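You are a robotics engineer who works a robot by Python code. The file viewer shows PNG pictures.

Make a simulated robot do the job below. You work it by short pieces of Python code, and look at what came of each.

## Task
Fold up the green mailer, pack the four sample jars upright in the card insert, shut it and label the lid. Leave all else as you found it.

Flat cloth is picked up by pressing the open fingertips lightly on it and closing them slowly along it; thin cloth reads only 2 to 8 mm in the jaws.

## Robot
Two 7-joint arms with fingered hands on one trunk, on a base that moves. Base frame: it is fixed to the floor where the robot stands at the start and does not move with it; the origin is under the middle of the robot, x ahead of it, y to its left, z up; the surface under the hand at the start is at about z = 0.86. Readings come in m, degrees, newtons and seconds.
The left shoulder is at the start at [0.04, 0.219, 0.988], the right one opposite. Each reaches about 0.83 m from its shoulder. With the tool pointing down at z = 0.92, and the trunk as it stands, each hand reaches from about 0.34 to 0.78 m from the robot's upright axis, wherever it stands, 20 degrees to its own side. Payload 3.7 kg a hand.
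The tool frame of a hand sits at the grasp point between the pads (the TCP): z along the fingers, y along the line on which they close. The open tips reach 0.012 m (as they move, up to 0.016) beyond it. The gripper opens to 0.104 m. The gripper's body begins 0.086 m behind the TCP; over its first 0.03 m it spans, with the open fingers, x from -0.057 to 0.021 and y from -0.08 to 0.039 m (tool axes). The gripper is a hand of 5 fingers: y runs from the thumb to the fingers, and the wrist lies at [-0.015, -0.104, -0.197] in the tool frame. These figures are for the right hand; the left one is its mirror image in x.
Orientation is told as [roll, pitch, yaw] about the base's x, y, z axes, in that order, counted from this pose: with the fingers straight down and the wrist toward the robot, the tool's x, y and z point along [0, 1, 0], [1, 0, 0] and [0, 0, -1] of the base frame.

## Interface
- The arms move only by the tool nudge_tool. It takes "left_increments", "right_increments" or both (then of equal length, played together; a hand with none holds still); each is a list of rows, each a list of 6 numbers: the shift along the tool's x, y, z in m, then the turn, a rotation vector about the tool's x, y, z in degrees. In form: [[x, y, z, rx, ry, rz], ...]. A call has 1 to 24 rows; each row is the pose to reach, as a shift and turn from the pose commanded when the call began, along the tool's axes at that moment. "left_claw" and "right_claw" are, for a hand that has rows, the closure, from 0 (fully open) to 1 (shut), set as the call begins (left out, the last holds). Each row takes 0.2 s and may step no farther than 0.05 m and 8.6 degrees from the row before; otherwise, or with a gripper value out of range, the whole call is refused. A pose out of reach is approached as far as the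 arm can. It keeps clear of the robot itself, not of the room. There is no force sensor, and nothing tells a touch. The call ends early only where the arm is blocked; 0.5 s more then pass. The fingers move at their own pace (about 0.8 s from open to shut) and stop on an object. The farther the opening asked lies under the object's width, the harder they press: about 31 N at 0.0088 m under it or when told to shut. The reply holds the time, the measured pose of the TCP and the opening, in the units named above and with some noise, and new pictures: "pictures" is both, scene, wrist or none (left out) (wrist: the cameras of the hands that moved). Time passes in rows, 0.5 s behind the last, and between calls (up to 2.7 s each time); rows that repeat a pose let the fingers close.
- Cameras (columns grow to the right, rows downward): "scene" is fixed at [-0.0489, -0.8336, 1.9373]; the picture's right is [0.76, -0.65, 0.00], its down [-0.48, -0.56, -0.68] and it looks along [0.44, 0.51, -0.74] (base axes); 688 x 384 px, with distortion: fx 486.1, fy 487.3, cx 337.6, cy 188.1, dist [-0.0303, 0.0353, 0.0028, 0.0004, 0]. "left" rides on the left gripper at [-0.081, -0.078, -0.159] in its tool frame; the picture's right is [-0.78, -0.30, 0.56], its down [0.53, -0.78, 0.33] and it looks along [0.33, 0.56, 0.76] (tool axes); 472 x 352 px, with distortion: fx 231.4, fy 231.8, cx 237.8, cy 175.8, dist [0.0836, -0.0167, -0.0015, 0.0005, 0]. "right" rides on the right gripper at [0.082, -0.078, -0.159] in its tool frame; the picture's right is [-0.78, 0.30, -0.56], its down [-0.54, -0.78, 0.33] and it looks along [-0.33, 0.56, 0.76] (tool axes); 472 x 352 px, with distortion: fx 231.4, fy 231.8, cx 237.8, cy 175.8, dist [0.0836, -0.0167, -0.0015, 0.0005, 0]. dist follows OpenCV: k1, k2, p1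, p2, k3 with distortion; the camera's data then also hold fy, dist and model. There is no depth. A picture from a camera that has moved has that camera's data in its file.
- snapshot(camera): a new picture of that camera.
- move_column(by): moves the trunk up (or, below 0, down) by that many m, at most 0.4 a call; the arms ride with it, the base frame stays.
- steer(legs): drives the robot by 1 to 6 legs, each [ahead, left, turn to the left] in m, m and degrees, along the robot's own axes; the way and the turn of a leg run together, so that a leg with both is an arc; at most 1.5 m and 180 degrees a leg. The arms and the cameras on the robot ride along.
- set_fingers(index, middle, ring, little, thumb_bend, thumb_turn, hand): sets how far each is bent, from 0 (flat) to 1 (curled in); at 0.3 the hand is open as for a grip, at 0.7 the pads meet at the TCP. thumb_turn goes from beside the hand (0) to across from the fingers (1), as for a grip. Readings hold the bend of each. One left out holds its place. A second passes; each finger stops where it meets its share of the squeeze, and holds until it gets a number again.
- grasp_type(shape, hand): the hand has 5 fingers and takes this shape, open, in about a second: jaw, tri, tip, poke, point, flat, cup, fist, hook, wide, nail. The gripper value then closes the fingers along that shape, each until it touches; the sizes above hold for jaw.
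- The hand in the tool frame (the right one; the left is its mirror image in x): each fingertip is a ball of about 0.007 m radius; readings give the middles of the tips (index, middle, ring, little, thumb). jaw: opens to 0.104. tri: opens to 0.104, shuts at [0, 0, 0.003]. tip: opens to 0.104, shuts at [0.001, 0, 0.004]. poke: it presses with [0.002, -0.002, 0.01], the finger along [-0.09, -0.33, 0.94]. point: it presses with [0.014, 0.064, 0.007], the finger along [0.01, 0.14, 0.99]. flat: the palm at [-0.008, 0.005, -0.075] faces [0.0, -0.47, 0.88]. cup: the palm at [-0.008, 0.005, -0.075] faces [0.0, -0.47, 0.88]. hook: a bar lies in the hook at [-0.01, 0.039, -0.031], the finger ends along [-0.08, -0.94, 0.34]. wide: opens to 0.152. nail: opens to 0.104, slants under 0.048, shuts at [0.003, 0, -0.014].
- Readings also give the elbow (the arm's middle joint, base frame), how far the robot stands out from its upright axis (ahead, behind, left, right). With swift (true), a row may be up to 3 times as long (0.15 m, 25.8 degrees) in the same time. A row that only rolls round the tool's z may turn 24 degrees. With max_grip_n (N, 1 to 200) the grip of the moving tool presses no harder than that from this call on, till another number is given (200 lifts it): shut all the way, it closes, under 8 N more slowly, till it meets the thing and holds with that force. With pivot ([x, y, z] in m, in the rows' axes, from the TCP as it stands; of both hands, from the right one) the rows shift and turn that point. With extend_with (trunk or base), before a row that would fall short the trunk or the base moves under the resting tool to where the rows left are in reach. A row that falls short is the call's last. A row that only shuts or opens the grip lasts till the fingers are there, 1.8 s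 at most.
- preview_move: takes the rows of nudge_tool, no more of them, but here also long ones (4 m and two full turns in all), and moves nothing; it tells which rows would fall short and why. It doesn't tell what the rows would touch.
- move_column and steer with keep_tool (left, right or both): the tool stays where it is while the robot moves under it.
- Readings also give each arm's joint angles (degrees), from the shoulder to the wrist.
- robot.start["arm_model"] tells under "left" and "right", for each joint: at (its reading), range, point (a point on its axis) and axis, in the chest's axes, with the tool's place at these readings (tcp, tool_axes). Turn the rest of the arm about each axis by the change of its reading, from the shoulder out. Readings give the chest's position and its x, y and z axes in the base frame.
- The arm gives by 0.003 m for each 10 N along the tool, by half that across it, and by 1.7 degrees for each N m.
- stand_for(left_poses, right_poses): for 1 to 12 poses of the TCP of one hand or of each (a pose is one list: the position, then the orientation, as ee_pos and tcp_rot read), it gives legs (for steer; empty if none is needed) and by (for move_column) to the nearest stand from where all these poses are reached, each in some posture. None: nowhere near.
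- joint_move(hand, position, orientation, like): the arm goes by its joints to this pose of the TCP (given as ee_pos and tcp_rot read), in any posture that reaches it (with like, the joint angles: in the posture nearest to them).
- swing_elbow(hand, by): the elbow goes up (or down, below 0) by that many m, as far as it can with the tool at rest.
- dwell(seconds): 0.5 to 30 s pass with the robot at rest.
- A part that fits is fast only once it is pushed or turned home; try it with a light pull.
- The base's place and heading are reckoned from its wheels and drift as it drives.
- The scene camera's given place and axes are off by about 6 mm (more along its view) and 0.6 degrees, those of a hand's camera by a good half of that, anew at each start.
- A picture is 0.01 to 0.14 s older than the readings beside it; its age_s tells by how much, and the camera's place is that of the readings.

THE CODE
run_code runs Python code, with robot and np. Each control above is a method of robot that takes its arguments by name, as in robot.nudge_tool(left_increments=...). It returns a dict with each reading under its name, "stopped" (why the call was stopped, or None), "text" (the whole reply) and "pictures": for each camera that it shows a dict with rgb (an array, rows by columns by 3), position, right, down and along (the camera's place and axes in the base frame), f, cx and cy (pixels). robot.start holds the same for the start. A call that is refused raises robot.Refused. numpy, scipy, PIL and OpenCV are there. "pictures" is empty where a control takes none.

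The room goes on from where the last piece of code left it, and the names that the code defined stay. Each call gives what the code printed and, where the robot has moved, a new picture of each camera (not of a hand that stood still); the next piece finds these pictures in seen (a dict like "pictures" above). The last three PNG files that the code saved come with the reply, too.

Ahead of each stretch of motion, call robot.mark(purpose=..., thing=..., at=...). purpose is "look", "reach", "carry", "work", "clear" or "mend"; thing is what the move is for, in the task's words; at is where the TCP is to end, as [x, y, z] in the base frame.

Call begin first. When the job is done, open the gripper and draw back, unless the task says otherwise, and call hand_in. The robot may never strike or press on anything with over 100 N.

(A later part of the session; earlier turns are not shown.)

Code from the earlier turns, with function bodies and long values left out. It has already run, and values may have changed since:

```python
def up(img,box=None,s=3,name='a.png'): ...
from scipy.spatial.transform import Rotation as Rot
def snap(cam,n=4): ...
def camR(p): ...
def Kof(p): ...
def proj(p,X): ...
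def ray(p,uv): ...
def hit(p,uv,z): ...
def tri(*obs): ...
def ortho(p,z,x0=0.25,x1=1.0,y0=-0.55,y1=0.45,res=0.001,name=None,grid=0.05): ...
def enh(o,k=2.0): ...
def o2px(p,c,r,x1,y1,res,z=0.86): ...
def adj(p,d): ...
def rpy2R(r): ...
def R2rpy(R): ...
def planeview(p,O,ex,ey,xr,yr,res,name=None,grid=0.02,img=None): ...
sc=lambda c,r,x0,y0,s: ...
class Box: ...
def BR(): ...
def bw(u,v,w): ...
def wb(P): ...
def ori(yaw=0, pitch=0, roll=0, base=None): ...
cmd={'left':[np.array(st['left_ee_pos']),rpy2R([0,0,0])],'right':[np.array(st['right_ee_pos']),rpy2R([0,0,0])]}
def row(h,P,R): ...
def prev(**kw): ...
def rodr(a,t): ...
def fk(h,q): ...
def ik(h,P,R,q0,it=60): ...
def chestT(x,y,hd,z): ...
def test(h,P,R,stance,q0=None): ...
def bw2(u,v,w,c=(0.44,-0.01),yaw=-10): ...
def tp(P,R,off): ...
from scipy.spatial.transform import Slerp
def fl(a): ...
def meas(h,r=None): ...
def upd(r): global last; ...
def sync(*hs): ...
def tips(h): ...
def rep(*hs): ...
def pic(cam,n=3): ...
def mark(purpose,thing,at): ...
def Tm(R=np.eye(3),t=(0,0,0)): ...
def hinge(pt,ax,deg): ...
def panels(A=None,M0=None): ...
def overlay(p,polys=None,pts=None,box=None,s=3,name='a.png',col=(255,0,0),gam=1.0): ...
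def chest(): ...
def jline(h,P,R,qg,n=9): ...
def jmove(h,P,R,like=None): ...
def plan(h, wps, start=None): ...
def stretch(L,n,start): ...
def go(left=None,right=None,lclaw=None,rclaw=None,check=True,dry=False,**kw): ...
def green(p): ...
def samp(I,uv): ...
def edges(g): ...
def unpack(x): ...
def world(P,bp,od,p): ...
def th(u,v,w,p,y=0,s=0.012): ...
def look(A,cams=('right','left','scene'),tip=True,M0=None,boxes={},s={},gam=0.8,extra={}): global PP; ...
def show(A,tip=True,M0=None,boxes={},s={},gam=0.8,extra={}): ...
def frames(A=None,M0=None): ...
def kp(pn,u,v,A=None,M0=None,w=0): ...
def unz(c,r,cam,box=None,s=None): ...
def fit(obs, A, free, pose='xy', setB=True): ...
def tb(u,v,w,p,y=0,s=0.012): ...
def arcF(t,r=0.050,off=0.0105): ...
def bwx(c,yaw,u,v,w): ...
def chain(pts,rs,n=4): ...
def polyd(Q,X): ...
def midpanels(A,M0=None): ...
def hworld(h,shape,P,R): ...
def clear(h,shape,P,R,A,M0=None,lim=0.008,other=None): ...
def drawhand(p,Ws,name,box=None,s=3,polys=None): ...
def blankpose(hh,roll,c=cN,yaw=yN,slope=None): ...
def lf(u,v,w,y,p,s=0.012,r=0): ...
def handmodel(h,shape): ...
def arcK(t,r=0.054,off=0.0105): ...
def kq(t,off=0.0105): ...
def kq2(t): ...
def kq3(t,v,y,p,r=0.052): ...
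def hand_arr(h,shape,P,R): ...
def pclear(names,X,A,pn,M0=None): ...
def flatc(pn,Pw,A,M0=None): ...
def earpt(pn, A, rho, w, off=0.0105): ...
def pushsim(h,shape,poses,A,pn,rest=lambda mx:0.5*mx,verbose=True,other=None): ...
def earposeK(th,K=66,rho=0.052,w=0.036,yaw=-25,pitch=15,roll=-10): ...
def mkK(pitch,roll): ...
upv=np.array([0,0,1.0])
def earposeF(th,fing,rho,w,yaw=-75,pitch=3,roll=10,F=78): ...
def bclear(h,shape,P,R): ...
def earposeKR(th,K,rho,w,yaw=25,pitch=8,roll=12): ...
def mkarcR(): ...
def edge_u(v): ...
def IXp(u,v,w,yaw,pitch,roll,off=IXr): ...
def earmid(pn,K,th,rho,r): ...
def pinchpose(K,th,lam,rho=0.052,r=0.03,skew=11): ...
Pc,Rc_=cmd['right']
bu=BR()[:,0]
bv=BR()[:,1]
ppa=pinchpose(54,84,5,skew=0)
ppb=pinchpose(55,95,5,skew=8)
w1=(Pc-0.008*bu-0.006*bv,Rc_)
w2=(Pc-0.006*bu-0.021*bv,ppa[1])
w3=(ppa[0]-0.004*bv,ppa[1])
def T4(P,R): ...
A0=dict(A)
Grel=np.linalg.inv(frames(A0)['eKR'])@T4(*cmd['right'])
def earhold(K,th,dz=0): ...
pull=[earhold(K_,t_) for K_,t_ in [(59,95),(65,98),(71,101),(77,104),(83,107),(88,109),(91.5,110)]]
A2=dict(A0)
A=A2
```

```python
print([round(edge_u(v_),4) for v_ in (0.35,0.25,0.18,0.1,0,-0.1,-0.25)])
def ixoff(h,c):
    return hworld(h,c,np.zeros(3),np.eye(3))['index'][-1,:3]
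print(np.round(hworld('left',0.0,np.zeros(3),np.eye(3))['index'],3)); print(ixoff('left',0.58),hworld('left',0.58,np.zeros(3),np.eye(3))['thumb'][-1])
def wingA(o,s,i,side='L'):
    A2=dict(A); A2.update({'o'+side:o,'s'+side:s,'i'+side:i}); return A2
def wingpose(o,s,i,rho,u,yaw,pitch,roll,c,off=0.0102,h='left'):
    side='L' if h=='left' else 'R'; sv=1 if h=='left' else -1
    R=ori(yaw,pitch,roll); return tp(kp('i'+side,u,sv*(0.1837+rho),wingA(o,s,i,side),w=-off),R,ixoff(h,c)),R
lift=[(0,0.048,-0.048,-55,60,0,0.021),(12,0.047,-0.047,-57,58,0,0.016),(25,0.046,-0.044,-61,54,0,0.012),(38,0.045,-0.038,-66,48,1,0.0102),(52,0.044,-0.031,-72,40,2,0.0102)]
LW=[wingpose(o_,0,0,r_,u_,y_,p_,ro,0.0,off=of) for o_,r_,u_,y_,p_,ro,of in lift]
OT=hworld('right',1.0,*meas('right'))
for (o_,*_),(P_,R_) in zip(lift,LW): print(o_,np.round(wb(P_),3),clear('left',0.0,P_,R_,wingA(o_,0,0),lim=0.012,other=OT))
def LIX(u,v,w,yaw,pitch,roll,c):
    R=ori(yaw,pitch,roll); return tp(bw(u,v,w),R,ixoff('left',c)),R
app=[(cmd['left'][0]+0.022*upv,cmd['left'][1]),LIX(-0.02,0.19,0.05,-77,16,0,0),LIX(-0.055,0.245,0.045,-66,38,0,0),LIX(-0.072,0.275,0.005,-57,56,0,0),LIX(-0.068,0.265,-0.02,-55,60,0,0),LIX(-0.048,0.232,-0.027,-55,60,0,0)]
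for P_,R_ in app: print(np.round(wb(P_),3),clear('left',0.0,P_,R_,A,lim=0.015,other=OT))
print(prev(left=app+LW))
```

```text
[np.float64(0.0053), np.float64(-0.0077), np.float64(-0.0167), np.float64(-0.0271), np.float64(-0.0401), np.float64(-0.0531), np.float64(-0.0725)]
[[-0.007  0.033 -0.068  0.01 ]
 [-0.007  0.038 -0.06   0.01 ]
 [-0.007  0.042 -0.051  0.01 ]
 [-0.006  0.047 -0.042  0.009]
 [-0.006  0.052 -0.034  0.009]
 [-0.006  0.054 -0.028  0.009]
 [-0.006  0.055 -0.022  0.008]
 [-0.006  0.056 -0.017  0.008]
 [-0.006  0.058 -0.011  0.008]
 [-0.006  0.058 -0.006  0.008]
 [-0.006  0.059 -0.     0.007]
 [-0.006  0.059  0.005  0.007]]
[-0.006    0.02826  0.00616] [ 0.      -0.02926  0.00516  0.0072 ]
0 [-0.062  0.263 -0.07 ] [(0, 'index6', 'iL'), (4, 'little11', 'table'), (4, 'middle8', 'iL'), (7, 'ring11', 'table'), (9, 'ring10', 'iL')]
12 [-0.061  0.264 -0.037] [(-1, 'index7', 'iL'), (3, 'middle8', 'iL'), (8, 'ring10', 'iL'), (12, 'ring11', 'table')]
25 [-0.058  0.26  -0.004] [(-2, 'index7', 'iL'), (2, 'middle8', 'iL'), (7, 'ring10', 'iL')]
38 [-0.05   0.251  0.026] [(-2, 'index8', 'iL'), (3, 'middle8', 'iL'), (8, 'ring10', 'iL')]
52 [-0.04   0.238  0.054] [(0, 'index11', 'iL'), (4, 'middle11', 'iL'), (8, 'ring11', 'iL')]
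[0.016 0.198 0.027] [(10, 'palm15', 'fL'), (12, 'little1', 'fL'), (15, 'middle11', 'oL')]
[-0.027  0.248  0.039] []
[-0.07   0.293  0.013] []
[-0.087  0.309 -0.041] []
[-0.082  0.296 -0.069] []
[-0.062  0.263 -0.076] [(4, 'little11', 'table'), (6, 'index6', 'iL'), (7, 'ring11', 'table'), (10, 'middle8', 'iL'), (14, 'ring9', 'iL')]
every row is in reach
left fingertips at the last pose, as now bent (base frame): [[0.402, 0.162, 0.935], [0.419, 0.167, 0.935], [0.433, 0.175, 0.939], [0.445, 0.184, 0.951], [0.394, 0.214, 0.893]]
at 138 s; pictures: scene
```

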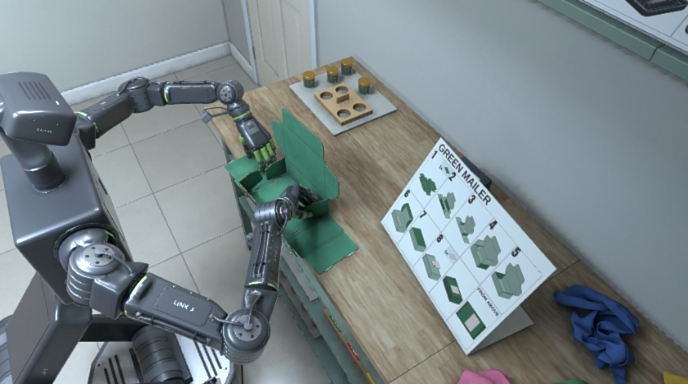

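```python
for px in [(915,810),(1012,1050)]: print(np.round(wb(hit(PP['left'],unz(*px,'left'),0.858)),4))
lift=[(0,0.049,-0.052,-48,55,0,0.024),(12,0.048,-0.051,-50,54,0,0.020),(25,0.047,-0.048,-55,51,0,0.016),(38,0.046,-0.042,-62,46,1,0.013),(52,0.044,-0.033,-70,39,2,0.0105)]
LW=[wingpose(o_,0,0,r_,u_,y_,p_,ro,0.0,off=of) for o_,r_,u_,y_,p_,ro,of in lift]
for (o_,*_),(P_,R_) in zip(lift,LW): print(o_,np.round(wb(P_),3),clear('left',0.0,P_,R_,wingA(o_,0,0),lim=0.014,other=OT))
app=[(cmd['left'][0]+0.022*upv+0.012*bv-0.004*bu,cmd['left'][1]),LIX(-0.02,0.195,0.048,-75,15,0,0),LIX(-0.06,0.245,0.035,-62,35,0,0),LIX(-0.076,0.268,-0.002,-51,51,0,0),LIX(-0.068,0.255,-0.026,-48,55,0,0),(LW[0][0]-0.005*upv,LW[0][1])]
P0_,R0_=cmd['left']
for P_,R_ in app:
    Ri=Slerp([0,1],Rot.from_matrix([R0_,R_]))(0.5).as_matrix()
    print(' mid',clear('left',0.0,(P_+P0_)/2,Ri,A,lim=0.015,other=OT)); print(np.round(wb(P_),3),clear('left',0.0,P_,R_,A,lim=0.015,other=OT)); P0_,R0_=P_,R_
```

```text
[-0.0126  0.2519 -0.0031]
[-0.0129  0.2966 -0.0031]
0 [-0.073  0.265 -0.069] [(1, 'index6', 'iL'), (6, 'middle8', 'iL'), (13, 'little11', 'table'), (13, 'ring9', 'iL')]
12 [-0.071  0.267 -0.039] [(1, 'index6', 'iL'), (6, 'middle8', 'iL'), (14, 'ring10', 'iL')]
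25 [-0.067  0.263 -0.005] [(1, 'index7', 'iL'), (6, 'middle8', 'iL'), (13, 'ring10', 'iL')]
38 [-0.058  0.254  0.026] [(0, 'index8', 'iL'), (6, 'middle8', 'iL'), (11, 'ring10', 'iL')]
52 [-0.044  0.238  0.055] [(0, 'index8', 'iL'), (5, 'middle8', 'iL'), (9, 'ring9', 'iL')]
 mid [(4, 'index11', 'oL'), (4, 'middle11', 'oL'), (7, 'index11', 'table'), (7, 'middle11', 'table'), (7, 'ring11', 'oL'), (8, 'thumb15', 'table'), (10, 'ring11', 'table'), (13, 'thumb15', 'iL')]
[0.012 0.21  0.027] [(15, 'middle11', 'oL')]
 mid []
[-0.029  0.253  0.038] []
 mid []
[-0.079  0.293  0.005] []
 mid [(11, 'index11', 'iL')]
[-0.097  0.304 -0.045] [(14, 'index11', 'iL')]
 mid [(11, 'index11', 'iL')]
[-0.089  0.287 -0.071] []
 mid [(9, 'index8', 'iL')]
[-0.073  0.265 -0.074] [(6, 'index6', 'iL'), (10, 'middle7', 'iL'), (13, 'little11', 'table'), (14, 'ring11', 'table')]
at 138 s; pictures: none, as the robot has not moved
```

```python
mark('reach','mailer left side wall',app[-1][0])
PRh=earhold(91.5,110,dz=-0.005)
r=go(left=[(*p_,n_) for p_,n_ in zip(app,[2,3,3,3,2,2])],right=[(*PRh,1),(*PRh,14)],lclaw=0.0)
rep(); look(A)
```

```text
left tcp [0.3689 0.2204 0.7886] box [-0.0725  0.2637 -0.0725] err mm [ 0.5 -1.2  2. ] deg [-0.1  0.1 -0.2] gap 0.1011 bend [0.32, 0.3, 0.3, 0.34, 0.3, 0.97] q [ -20   35   -1  106  138  -31 -107]
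right tcp [ 0.4481 -0.1282  0.8877] box [ 0.0211 -0.0813  0.0266] err mm [0.6 0.6 2.1] deg [-0.1 -0.4  0. ] gap 0.0 bend [0.7, 0.72, 0.72, 0.72, 0.69, 1.0] q [ 66  49 -74 110  52 -44 -30]
left tcp [0.3689 0.2204 0.7886] box [-0.0725  0.2637 -0.0725] err mm [ 0.5 -1.2  2. ] deg [-0.1  0.1 -0.2] gap 0.1011 bend [0.32, 0.3, 0.3, 0.34, 0.3, 0.97] q [ -20   35   -1  106  138  -31 -107]
right tcp [ 0.4481 -0.1282  0.8877] box [ 0.0211 -0.0813  0.0266] err mm [0.6 0.6 2.1] deg [-0.1 -0.4  0. ] gap 0.0 bend [0.7, 0.72, 0.72, 0.72, 0.69, 1.0] q [ 66  49 -74 110  52 -44 -30]
at 142 s; pictures: scene, left, a.png, b.png, c.png
```

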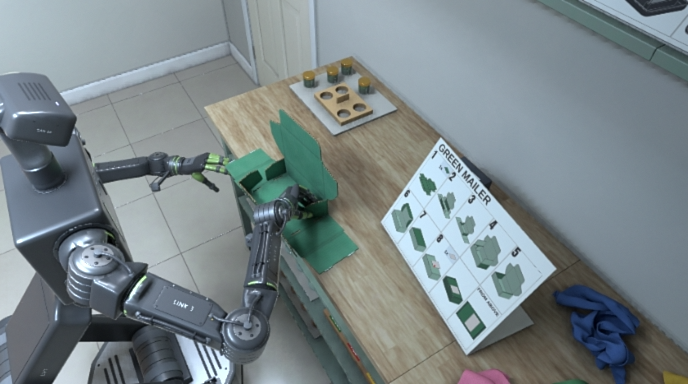

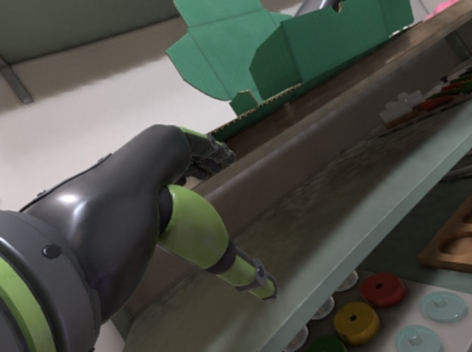

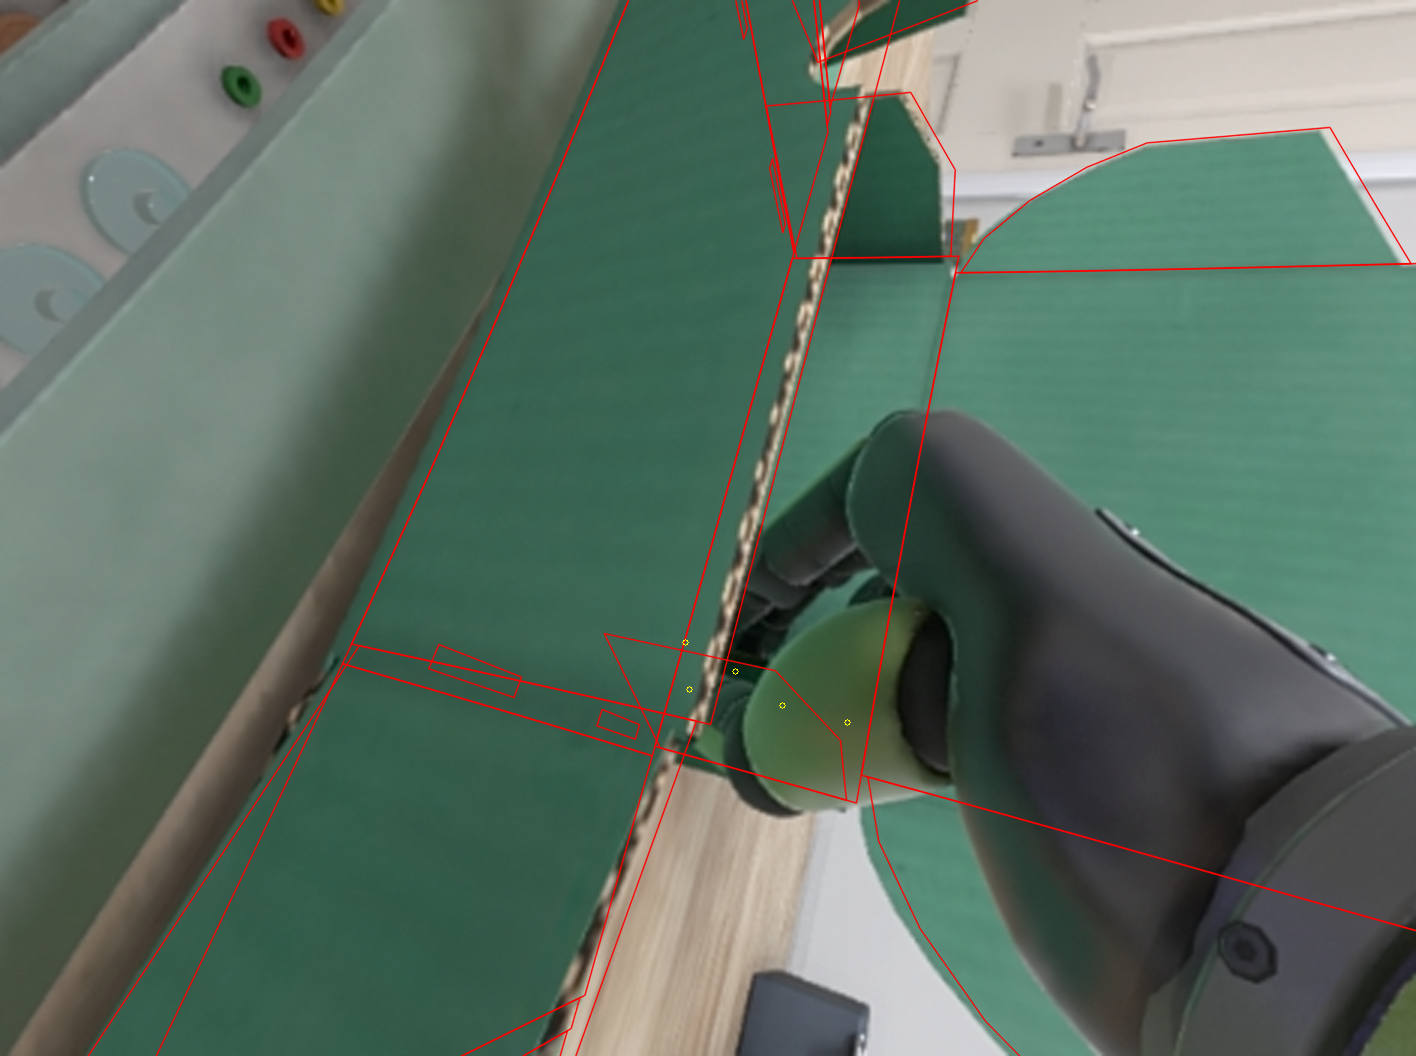

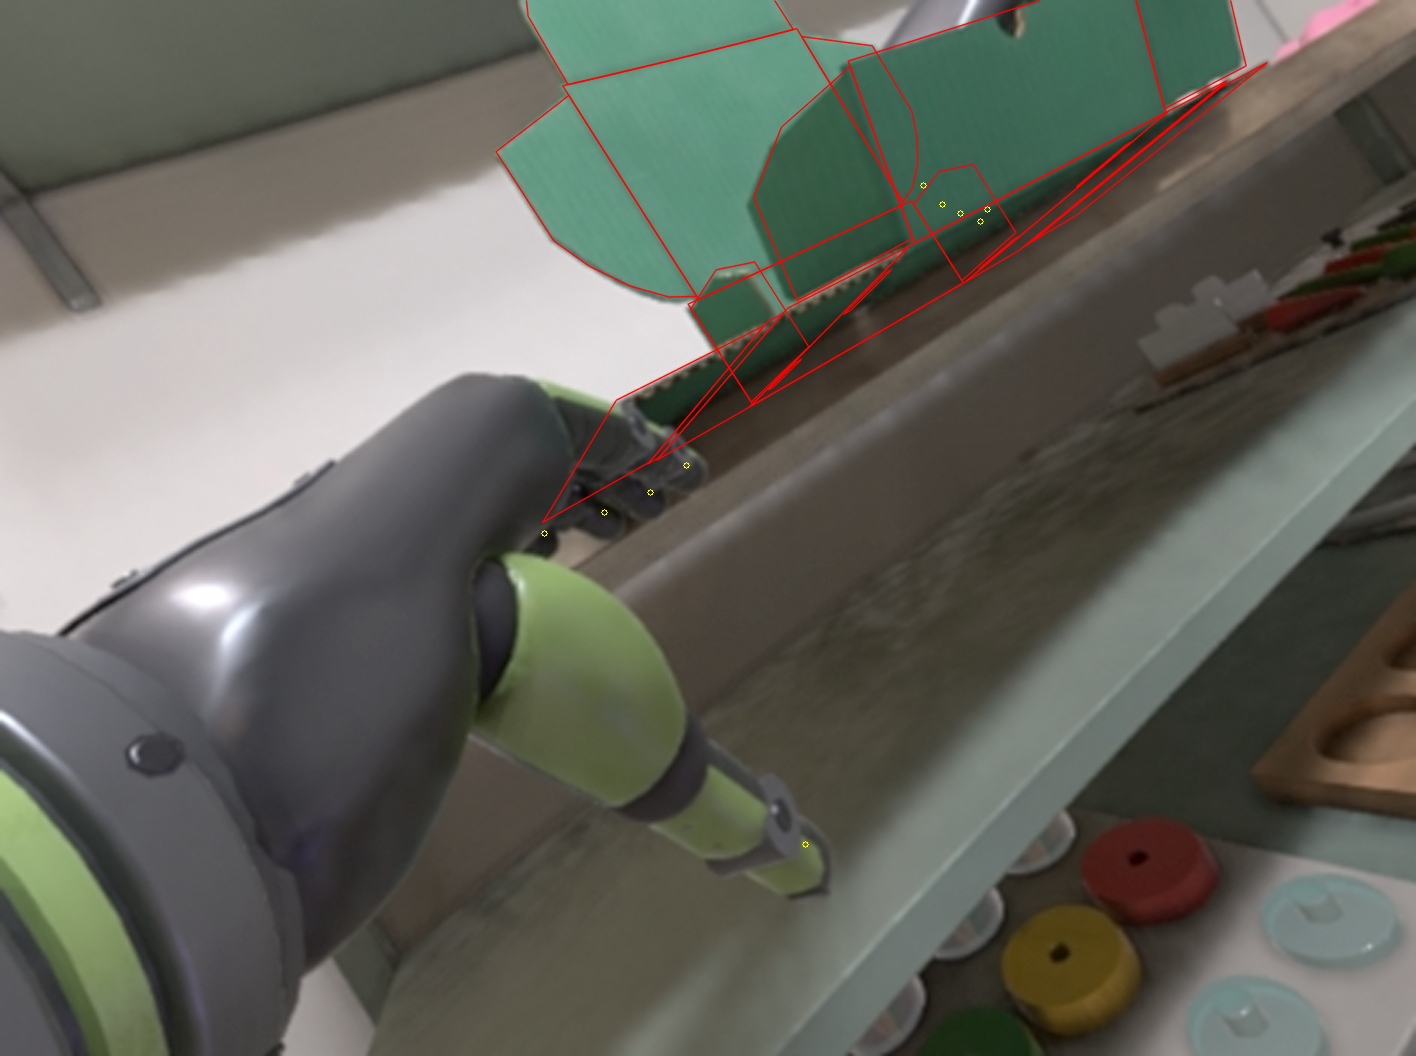

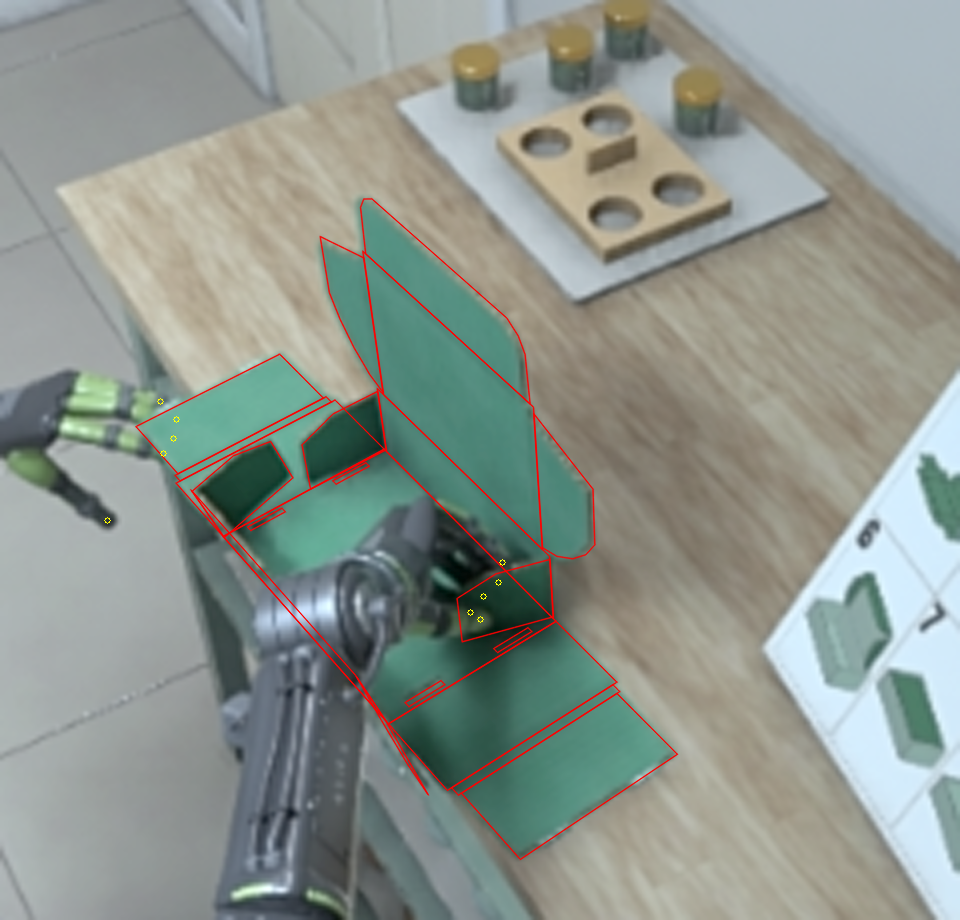

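```python
C2=0.58
roll1=[(66,0,0,0.044,-0.026,-77,31,3),(79,0,0,0.044,-0.02,-83,24,4),(91,0,0,0.044,-0.016,-88,19,5),(92,15,0,0.044,-0.014,-90,17,5),(92,30,2,0.044,-0.014,-90,15,5),(92,45,5,0.044,-0.014,-90,13,5),(91,55,12,0.044,-0.014,-90,11,5),(91,65,25,0.044,-0.014,-90,9,5),
       (90,72,38,0.044,-0.014,-90,6,4),(90,78,52,0.044,-0.014,-90,3,3),(90,84,64,0.044,-0.014,-90,0,2)]
RW=[wingpose(*a_,C2) for a_ in roll1]
for a_,(P_,R_) in zip(roll1,RW): print(a_[:3],np.round(wb(P_),3),clear('left',C2,P_,R_,wingA(*a_[:3]),lim=0.012,other=OT))
print(prev(left=LW+RW))
print(robot.start['arm_model']['left']['joints'] if 'joints' in robot.start['arm_model']['left'] else robot.start['arm_model']['left'])
```

```text
(66, 0, 0) [-0.027  0.194  0.096] [(-6, 'index7', 'iL'), (-2, 'middle7', 'iL'), (3, 'ring8', 'iL')]
(79, 0, 0) [-0.018  0.17   0.11 ] [(-3, 'index7', 'iL'), (-1, 'middle7', 'iL'), (3, 'ring8', 'iL'), (10, 'little11', 'iL')]
(91, 0, 0) [-0.012  0.145  0.117] [(-1, 'index8', 'iL'), (0, 'middle8', 'iL'), (3, 'ring8', 'iL'), (9, 'little11', 'iL')]
(92, 15, 0) [-0.009  0.129  0.119] [(0, 'index11', 'iL'), (1, 'middle11', 'iL'), (3, 'ring11', 'iL'), (12, 'little11', 'iL')]
(92, 30, 2) [-0.009  0.114  0.116] [(0, 'index11', 'iL'), (1, 'middle11', 'iL'), (4, 'ring11', 'iL')]
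(92, 45, 5) [-0.009  0.1    0.109] [(0, 'index11', 'iL'), (1, 'middle11', 'iL'), (5, 'ring11', 'iL')]
(91, 55, 12) [-0.009  0.092  0.1  ] [(0, 'index11', 'iL'), (1, 'middle11', 'iL'), (6, 'ring11', 'iL')]
(91, 65, 25) [-0.009  0.084  0.083] [(-2, 'thumb15', 'oL'), (-2, 'thumb15', 'sL'), (0, 'index11', 'iL'), (1, 'middle11', 'iL'), (4, 'thumb15', 'iL'), (6, 'ring11', 'iL'), (6, 'thumb15', 'eFL')]
(90, 72, 38) [-0.008  0.085  0.069] [(-5, 'thumb15', 'oL'), (-2, 'thumb14', 'sL'), (0, 'index11', 'iL'), (1, 'middle11', 'iL'), (2, 'thumb15', 'eFL'), (5, 'ring11', 'iL'), (7, 'thumb14', 'iL'), (9, 'thumb15', 'eKL')]
(90, 78, 52) [-0.008  0.089  0.055] [(0, 'index11', 'iL'), (0, 'middle11', 'iL'), (0, 'thumb15', 'oL'), (1, 'thumb15', 'eFL'), (3, 'ring11', 'iL'), (4, 'thumb12', 'sL'), (6, 'thumb15', 'eKL')]
(90, 84, 64) [-0.008  0.097  0.044] [(0, 'index11', 'iL'), (0, 'middle11', 'iL'), (2, 'ring11', 'iL'), (7, 'thumb15', 'eFL'), (8, 'thumb15', 'oL'), (10, 'little11', 'iL'), (11, 'thumb10', 'sL'), (12, 'thumb15', 'eKL')]
every row is in reach
left fingertips at the last pose, as now bent (base frame): [[0.419, -0.009, 0.904], [0.436, -0.011, 0.903], [0.452, -0.012, 0.908], [0.466, -0.007, 0.925], [0.429, 0.109, 0.904]]
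{'at': [106.9, 54.24, -50.2, 105.32, 84.16, -115.22, 45.69], 'range': [[-66.0, 170.0], [-23.0, 147.0], [-147.0, 147.0], [2.0, 144.0], [-164.0, 164.0], [-115.0, 115.0], [-172.0, 172.0]], 'point': [[0.0384, 0.15, 0.0007], [0.0384, 0.2185, 0.0008], [0.0916, 0.2957, 0.0171], [0.2239, 0.4669, 0.071], [0.26, 0.4194, 0.146], [0.3091, 0.2905, 0.2895], [0.3423, 0.2905, 0.2457]], 'axis': [[0.0, -1.0, -0.0007], [-0.2922, -0.0006, 0.9563], [-0.5589, -0.8114, -0.1713], [0.7213, -0.3737, -0.5832], [-0.2469, 0.6479, -0.7206], [-0.5704, -0.6984, -0.4324], [-0.6035, -0.0008, 0.7973]], 'slides': [False, False, False, False, False, False, False], 'tcp': [0.414, 0.2756, 0.0925], 'tool_axes': [[-0.0002, 1.0, 0.0008], [1.0, 0.0002, 0.0022], [0.0022, 0.0008, -1.0]]}
at 142 s; pictures: scene
```

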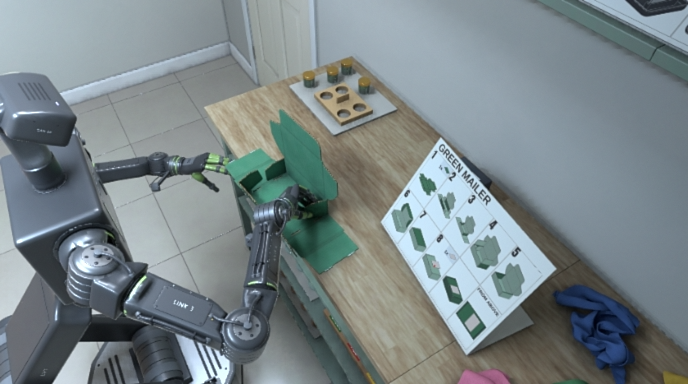

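```python
mark('work','mailer left side wall',LW[-1][0])
r=go(left=[(*p_,n_) for p_,n_ in zip(LW,[1,2,2,2,2])])
A.update(oL=52); rep(); look(A)
```

```text
left tcp [0.3982 0.1915 0.9177] box [-0.042   0.2361  0.0566] err mm [ 2.3 -1.9  1.6] deg [-0.1 -0.   0.3] gap 0.1007 bend [0.32, 0.3, 0.3, 0.34, 0.3, 0.97] q [ 21  67 -29 113 127 -32 -63]
left tcp [0.3982 0.1915 0.9177] box [-0.042   0.2361  0.0566] err mm [ 2.3 -1.9  1.6] deg [-0.1 -0.   0.3] gap 0.1007 bend [0.32, 0.3, 0.3, 0.34, 0.3, 0.97] q [ 21  67 -29 113 127 -32 -63]
right tcp [ 0.4484 -0.1262  0.8887] box [ 0.0213 -0.0793  0.0276] err mm [0.8 2.6 3.1] deg [-0.  -0.4 -0.1] gap 0.0 bend [0.69, 0.72, 0.72, 0.72, 0.69, 1.0] q [ 66  49 -74 110  52 -44 -30]
at 145 s; pictures: scene, left, a.png, b.png, c.png
```

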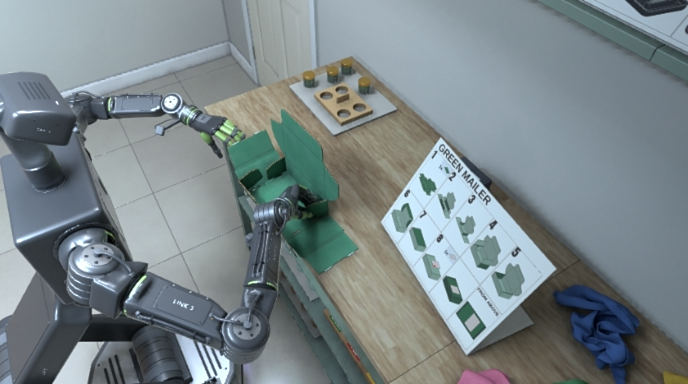

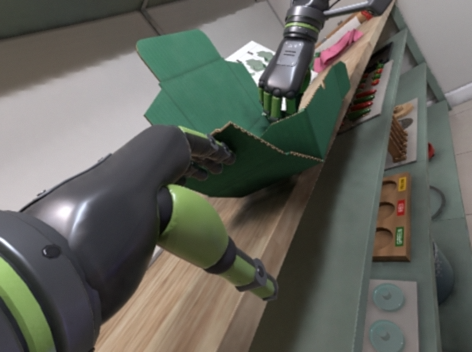

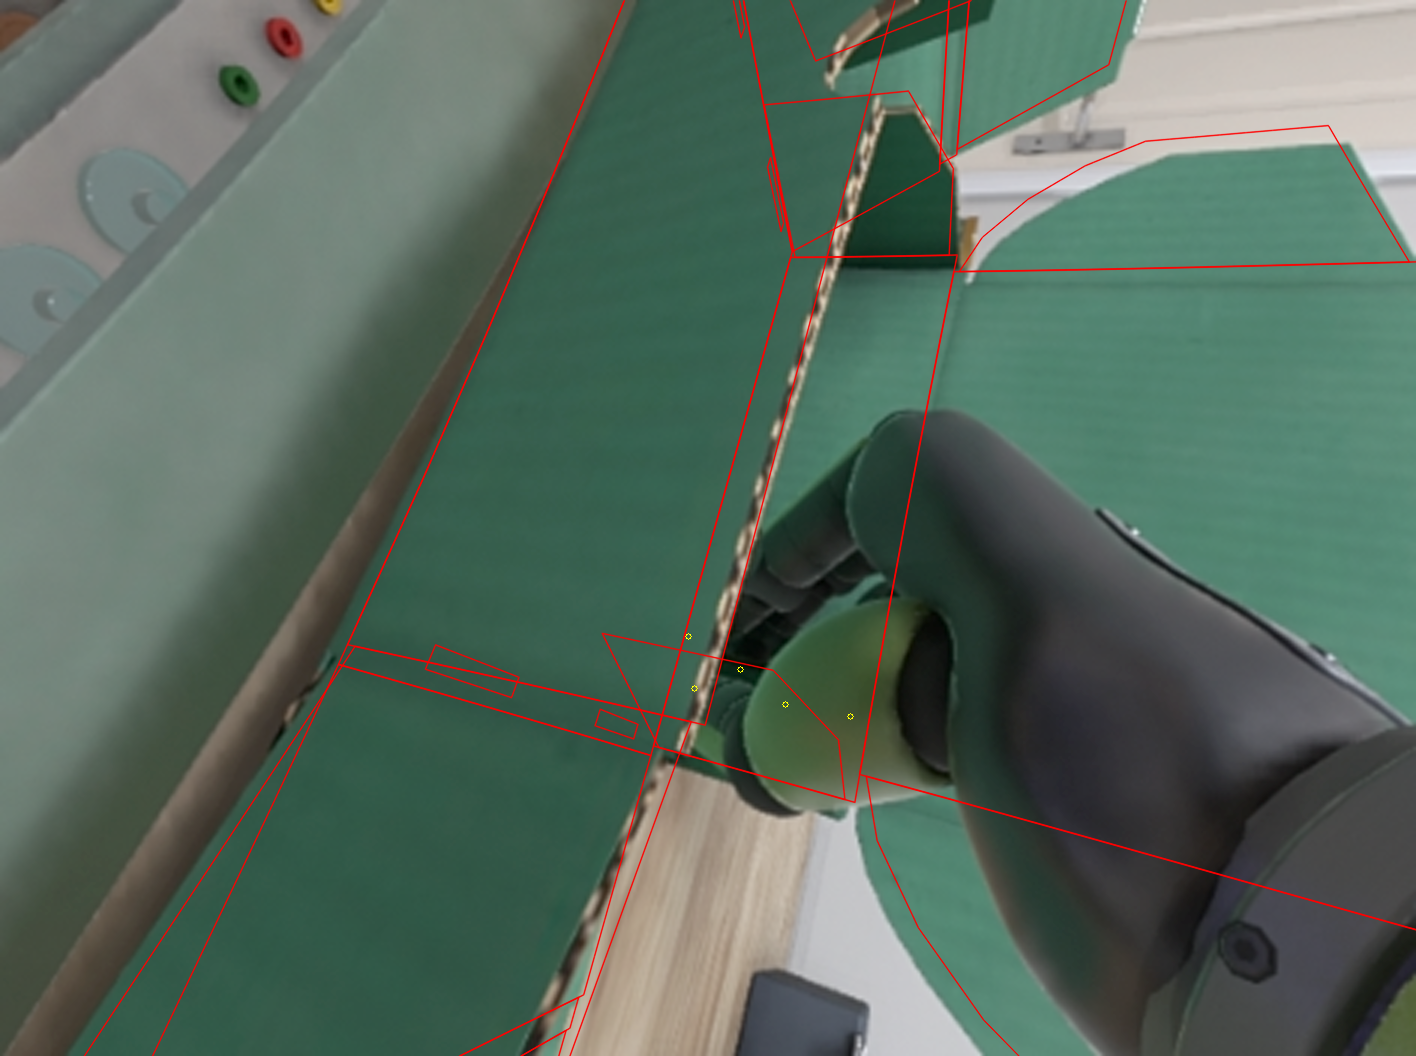

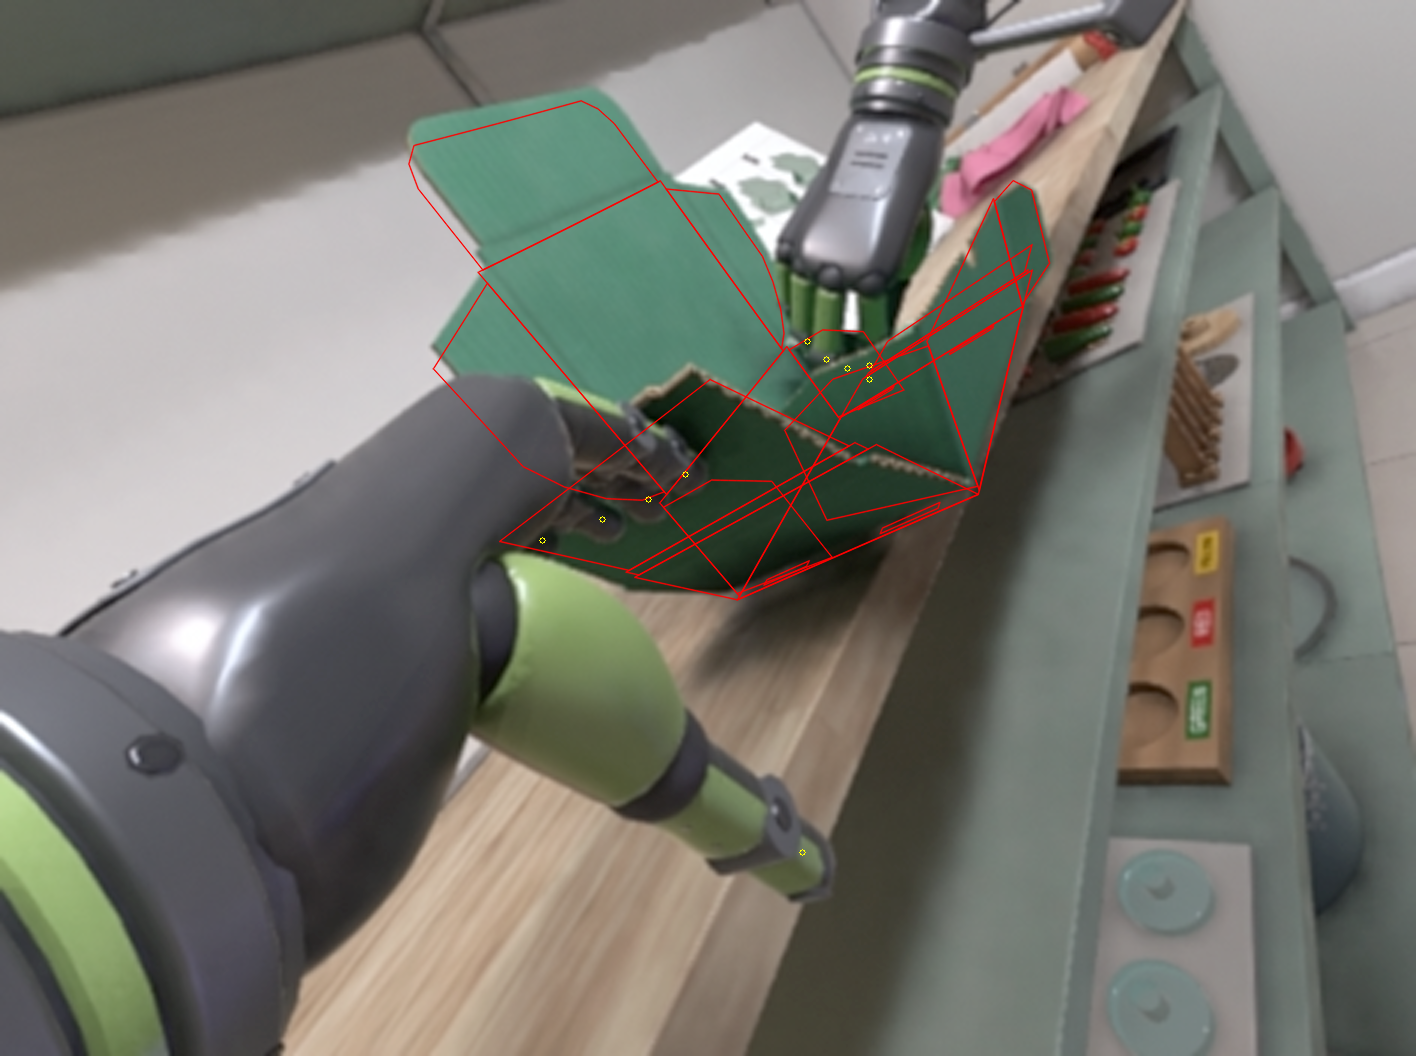

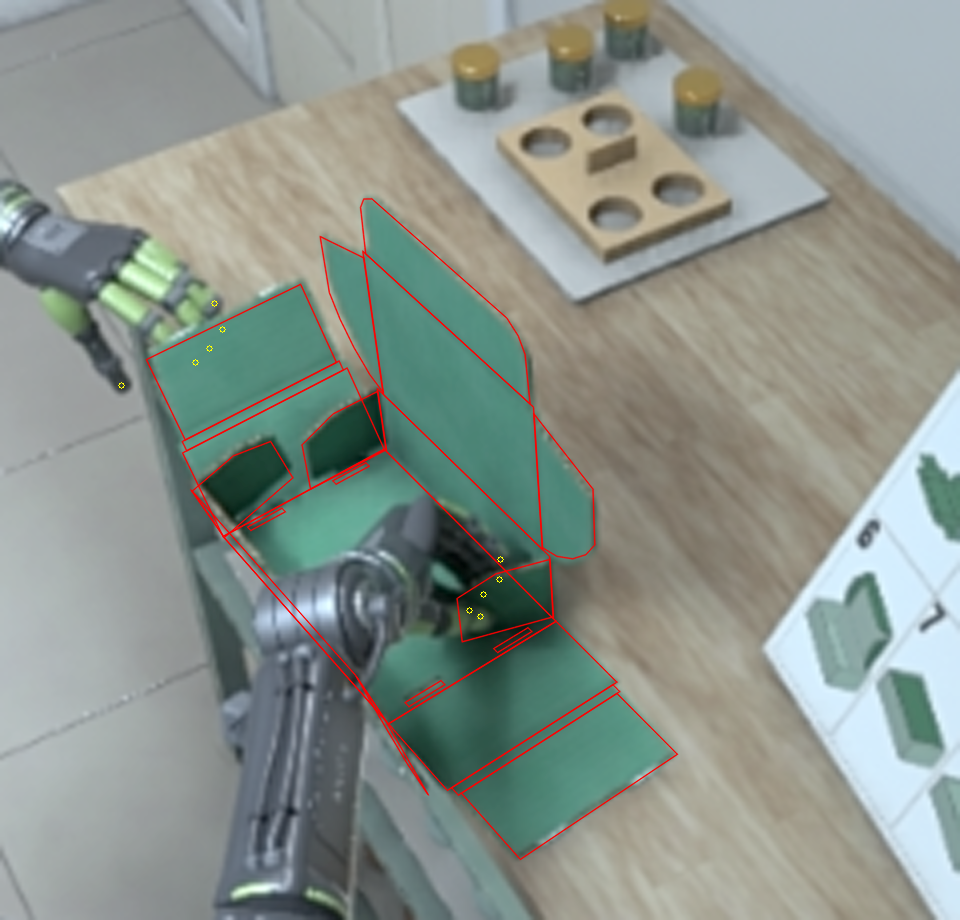

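```python
obs=[('right','fL',0.252,0.156,(1348,144)),('right','fL',0.1985,0.156,(1168,157)),('right','K',0.1395,0.1046,(957,267)),('right','eKL',0.1218,0.1715,(914,110)),('right','iL',0.0655,0.248,(1116,82)),('right','base',-0.0715,-0.1077,(336,660)),('right','F',-0.1383,-0.011,(877,98)),
 ('left','fL',0.252,0.156,(432,347)),('left','lid',0.278,0.0965,(478,255)),('left','iL',-0.0655,0.248,(692,367)),('left','base',-0.0715,0.1077,(973,483)),('left','F',-0.1383,0.1046,(917,328)),('left','oL',0.0715,0.1762,(628,588)),('left','fR',0.252,-0.156,(712,185)),
 ('scene','iL',0.0655,0.248,(302,281)),('scene','iL',-0.0655,0.248,(149,356)),('scene','fL',0.252,0.156,(325,235)),('scene','iR',0.0655,-0.248,(678,752)),('scene','iR',-0.0655,-0.248,(521,858))]
A6,M6=fit(obs,A,['F','K','lid','oL','iL'],pose='6d',setB=False)
Mi=np.linalg.inv(M6)
for nm,uv in [('fL',(0.1985,0.156)),('fL',(0.252,0.156)),('iL',(0.0655,0.248))]:
    print(nm,np.round((Mi@np.r_[kp(nm,*uv,A6,M6),1])[:3],4))
print(np.round(wb(M6[:3,3]),4),np.round(np.degrees(Rot.from_matrix(BR().T@M6[:3,:3]).as_rotvec()),2))
print('tri flap',np.round(wb(tri((PP['right'],unz(1348,144,'right')),(PP['left'],unz(432,347,'left')))[0]),4) if False else '')
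show(A6,M0=M6)
```

```text
d [ 2.5 -1.5 -0.4  1.8  1.9  0.1] {'F': 73.4, 'K': 92.9, 'lid': -0.8, 'oL': 42.1, 'iL': 19.0} res [0.7 1.8 3.7 2.5 0.6 3.  0.4 1.1 1.7 0.8 3.4 0.8 0.6 5.7 1.4 0.9 0.4 2.1
 1.6]
fL [0.0659 0.156  0.1269]
fL [0.064  0.156  0.1803]
iL [0.0655 0.1951 0.1073]
[ 0.0025 -0.0014  0.0018] [ 1.87  0.1  -0.43]
tri flap
at 145 s; pictures: a.png, b.png, c.png
```

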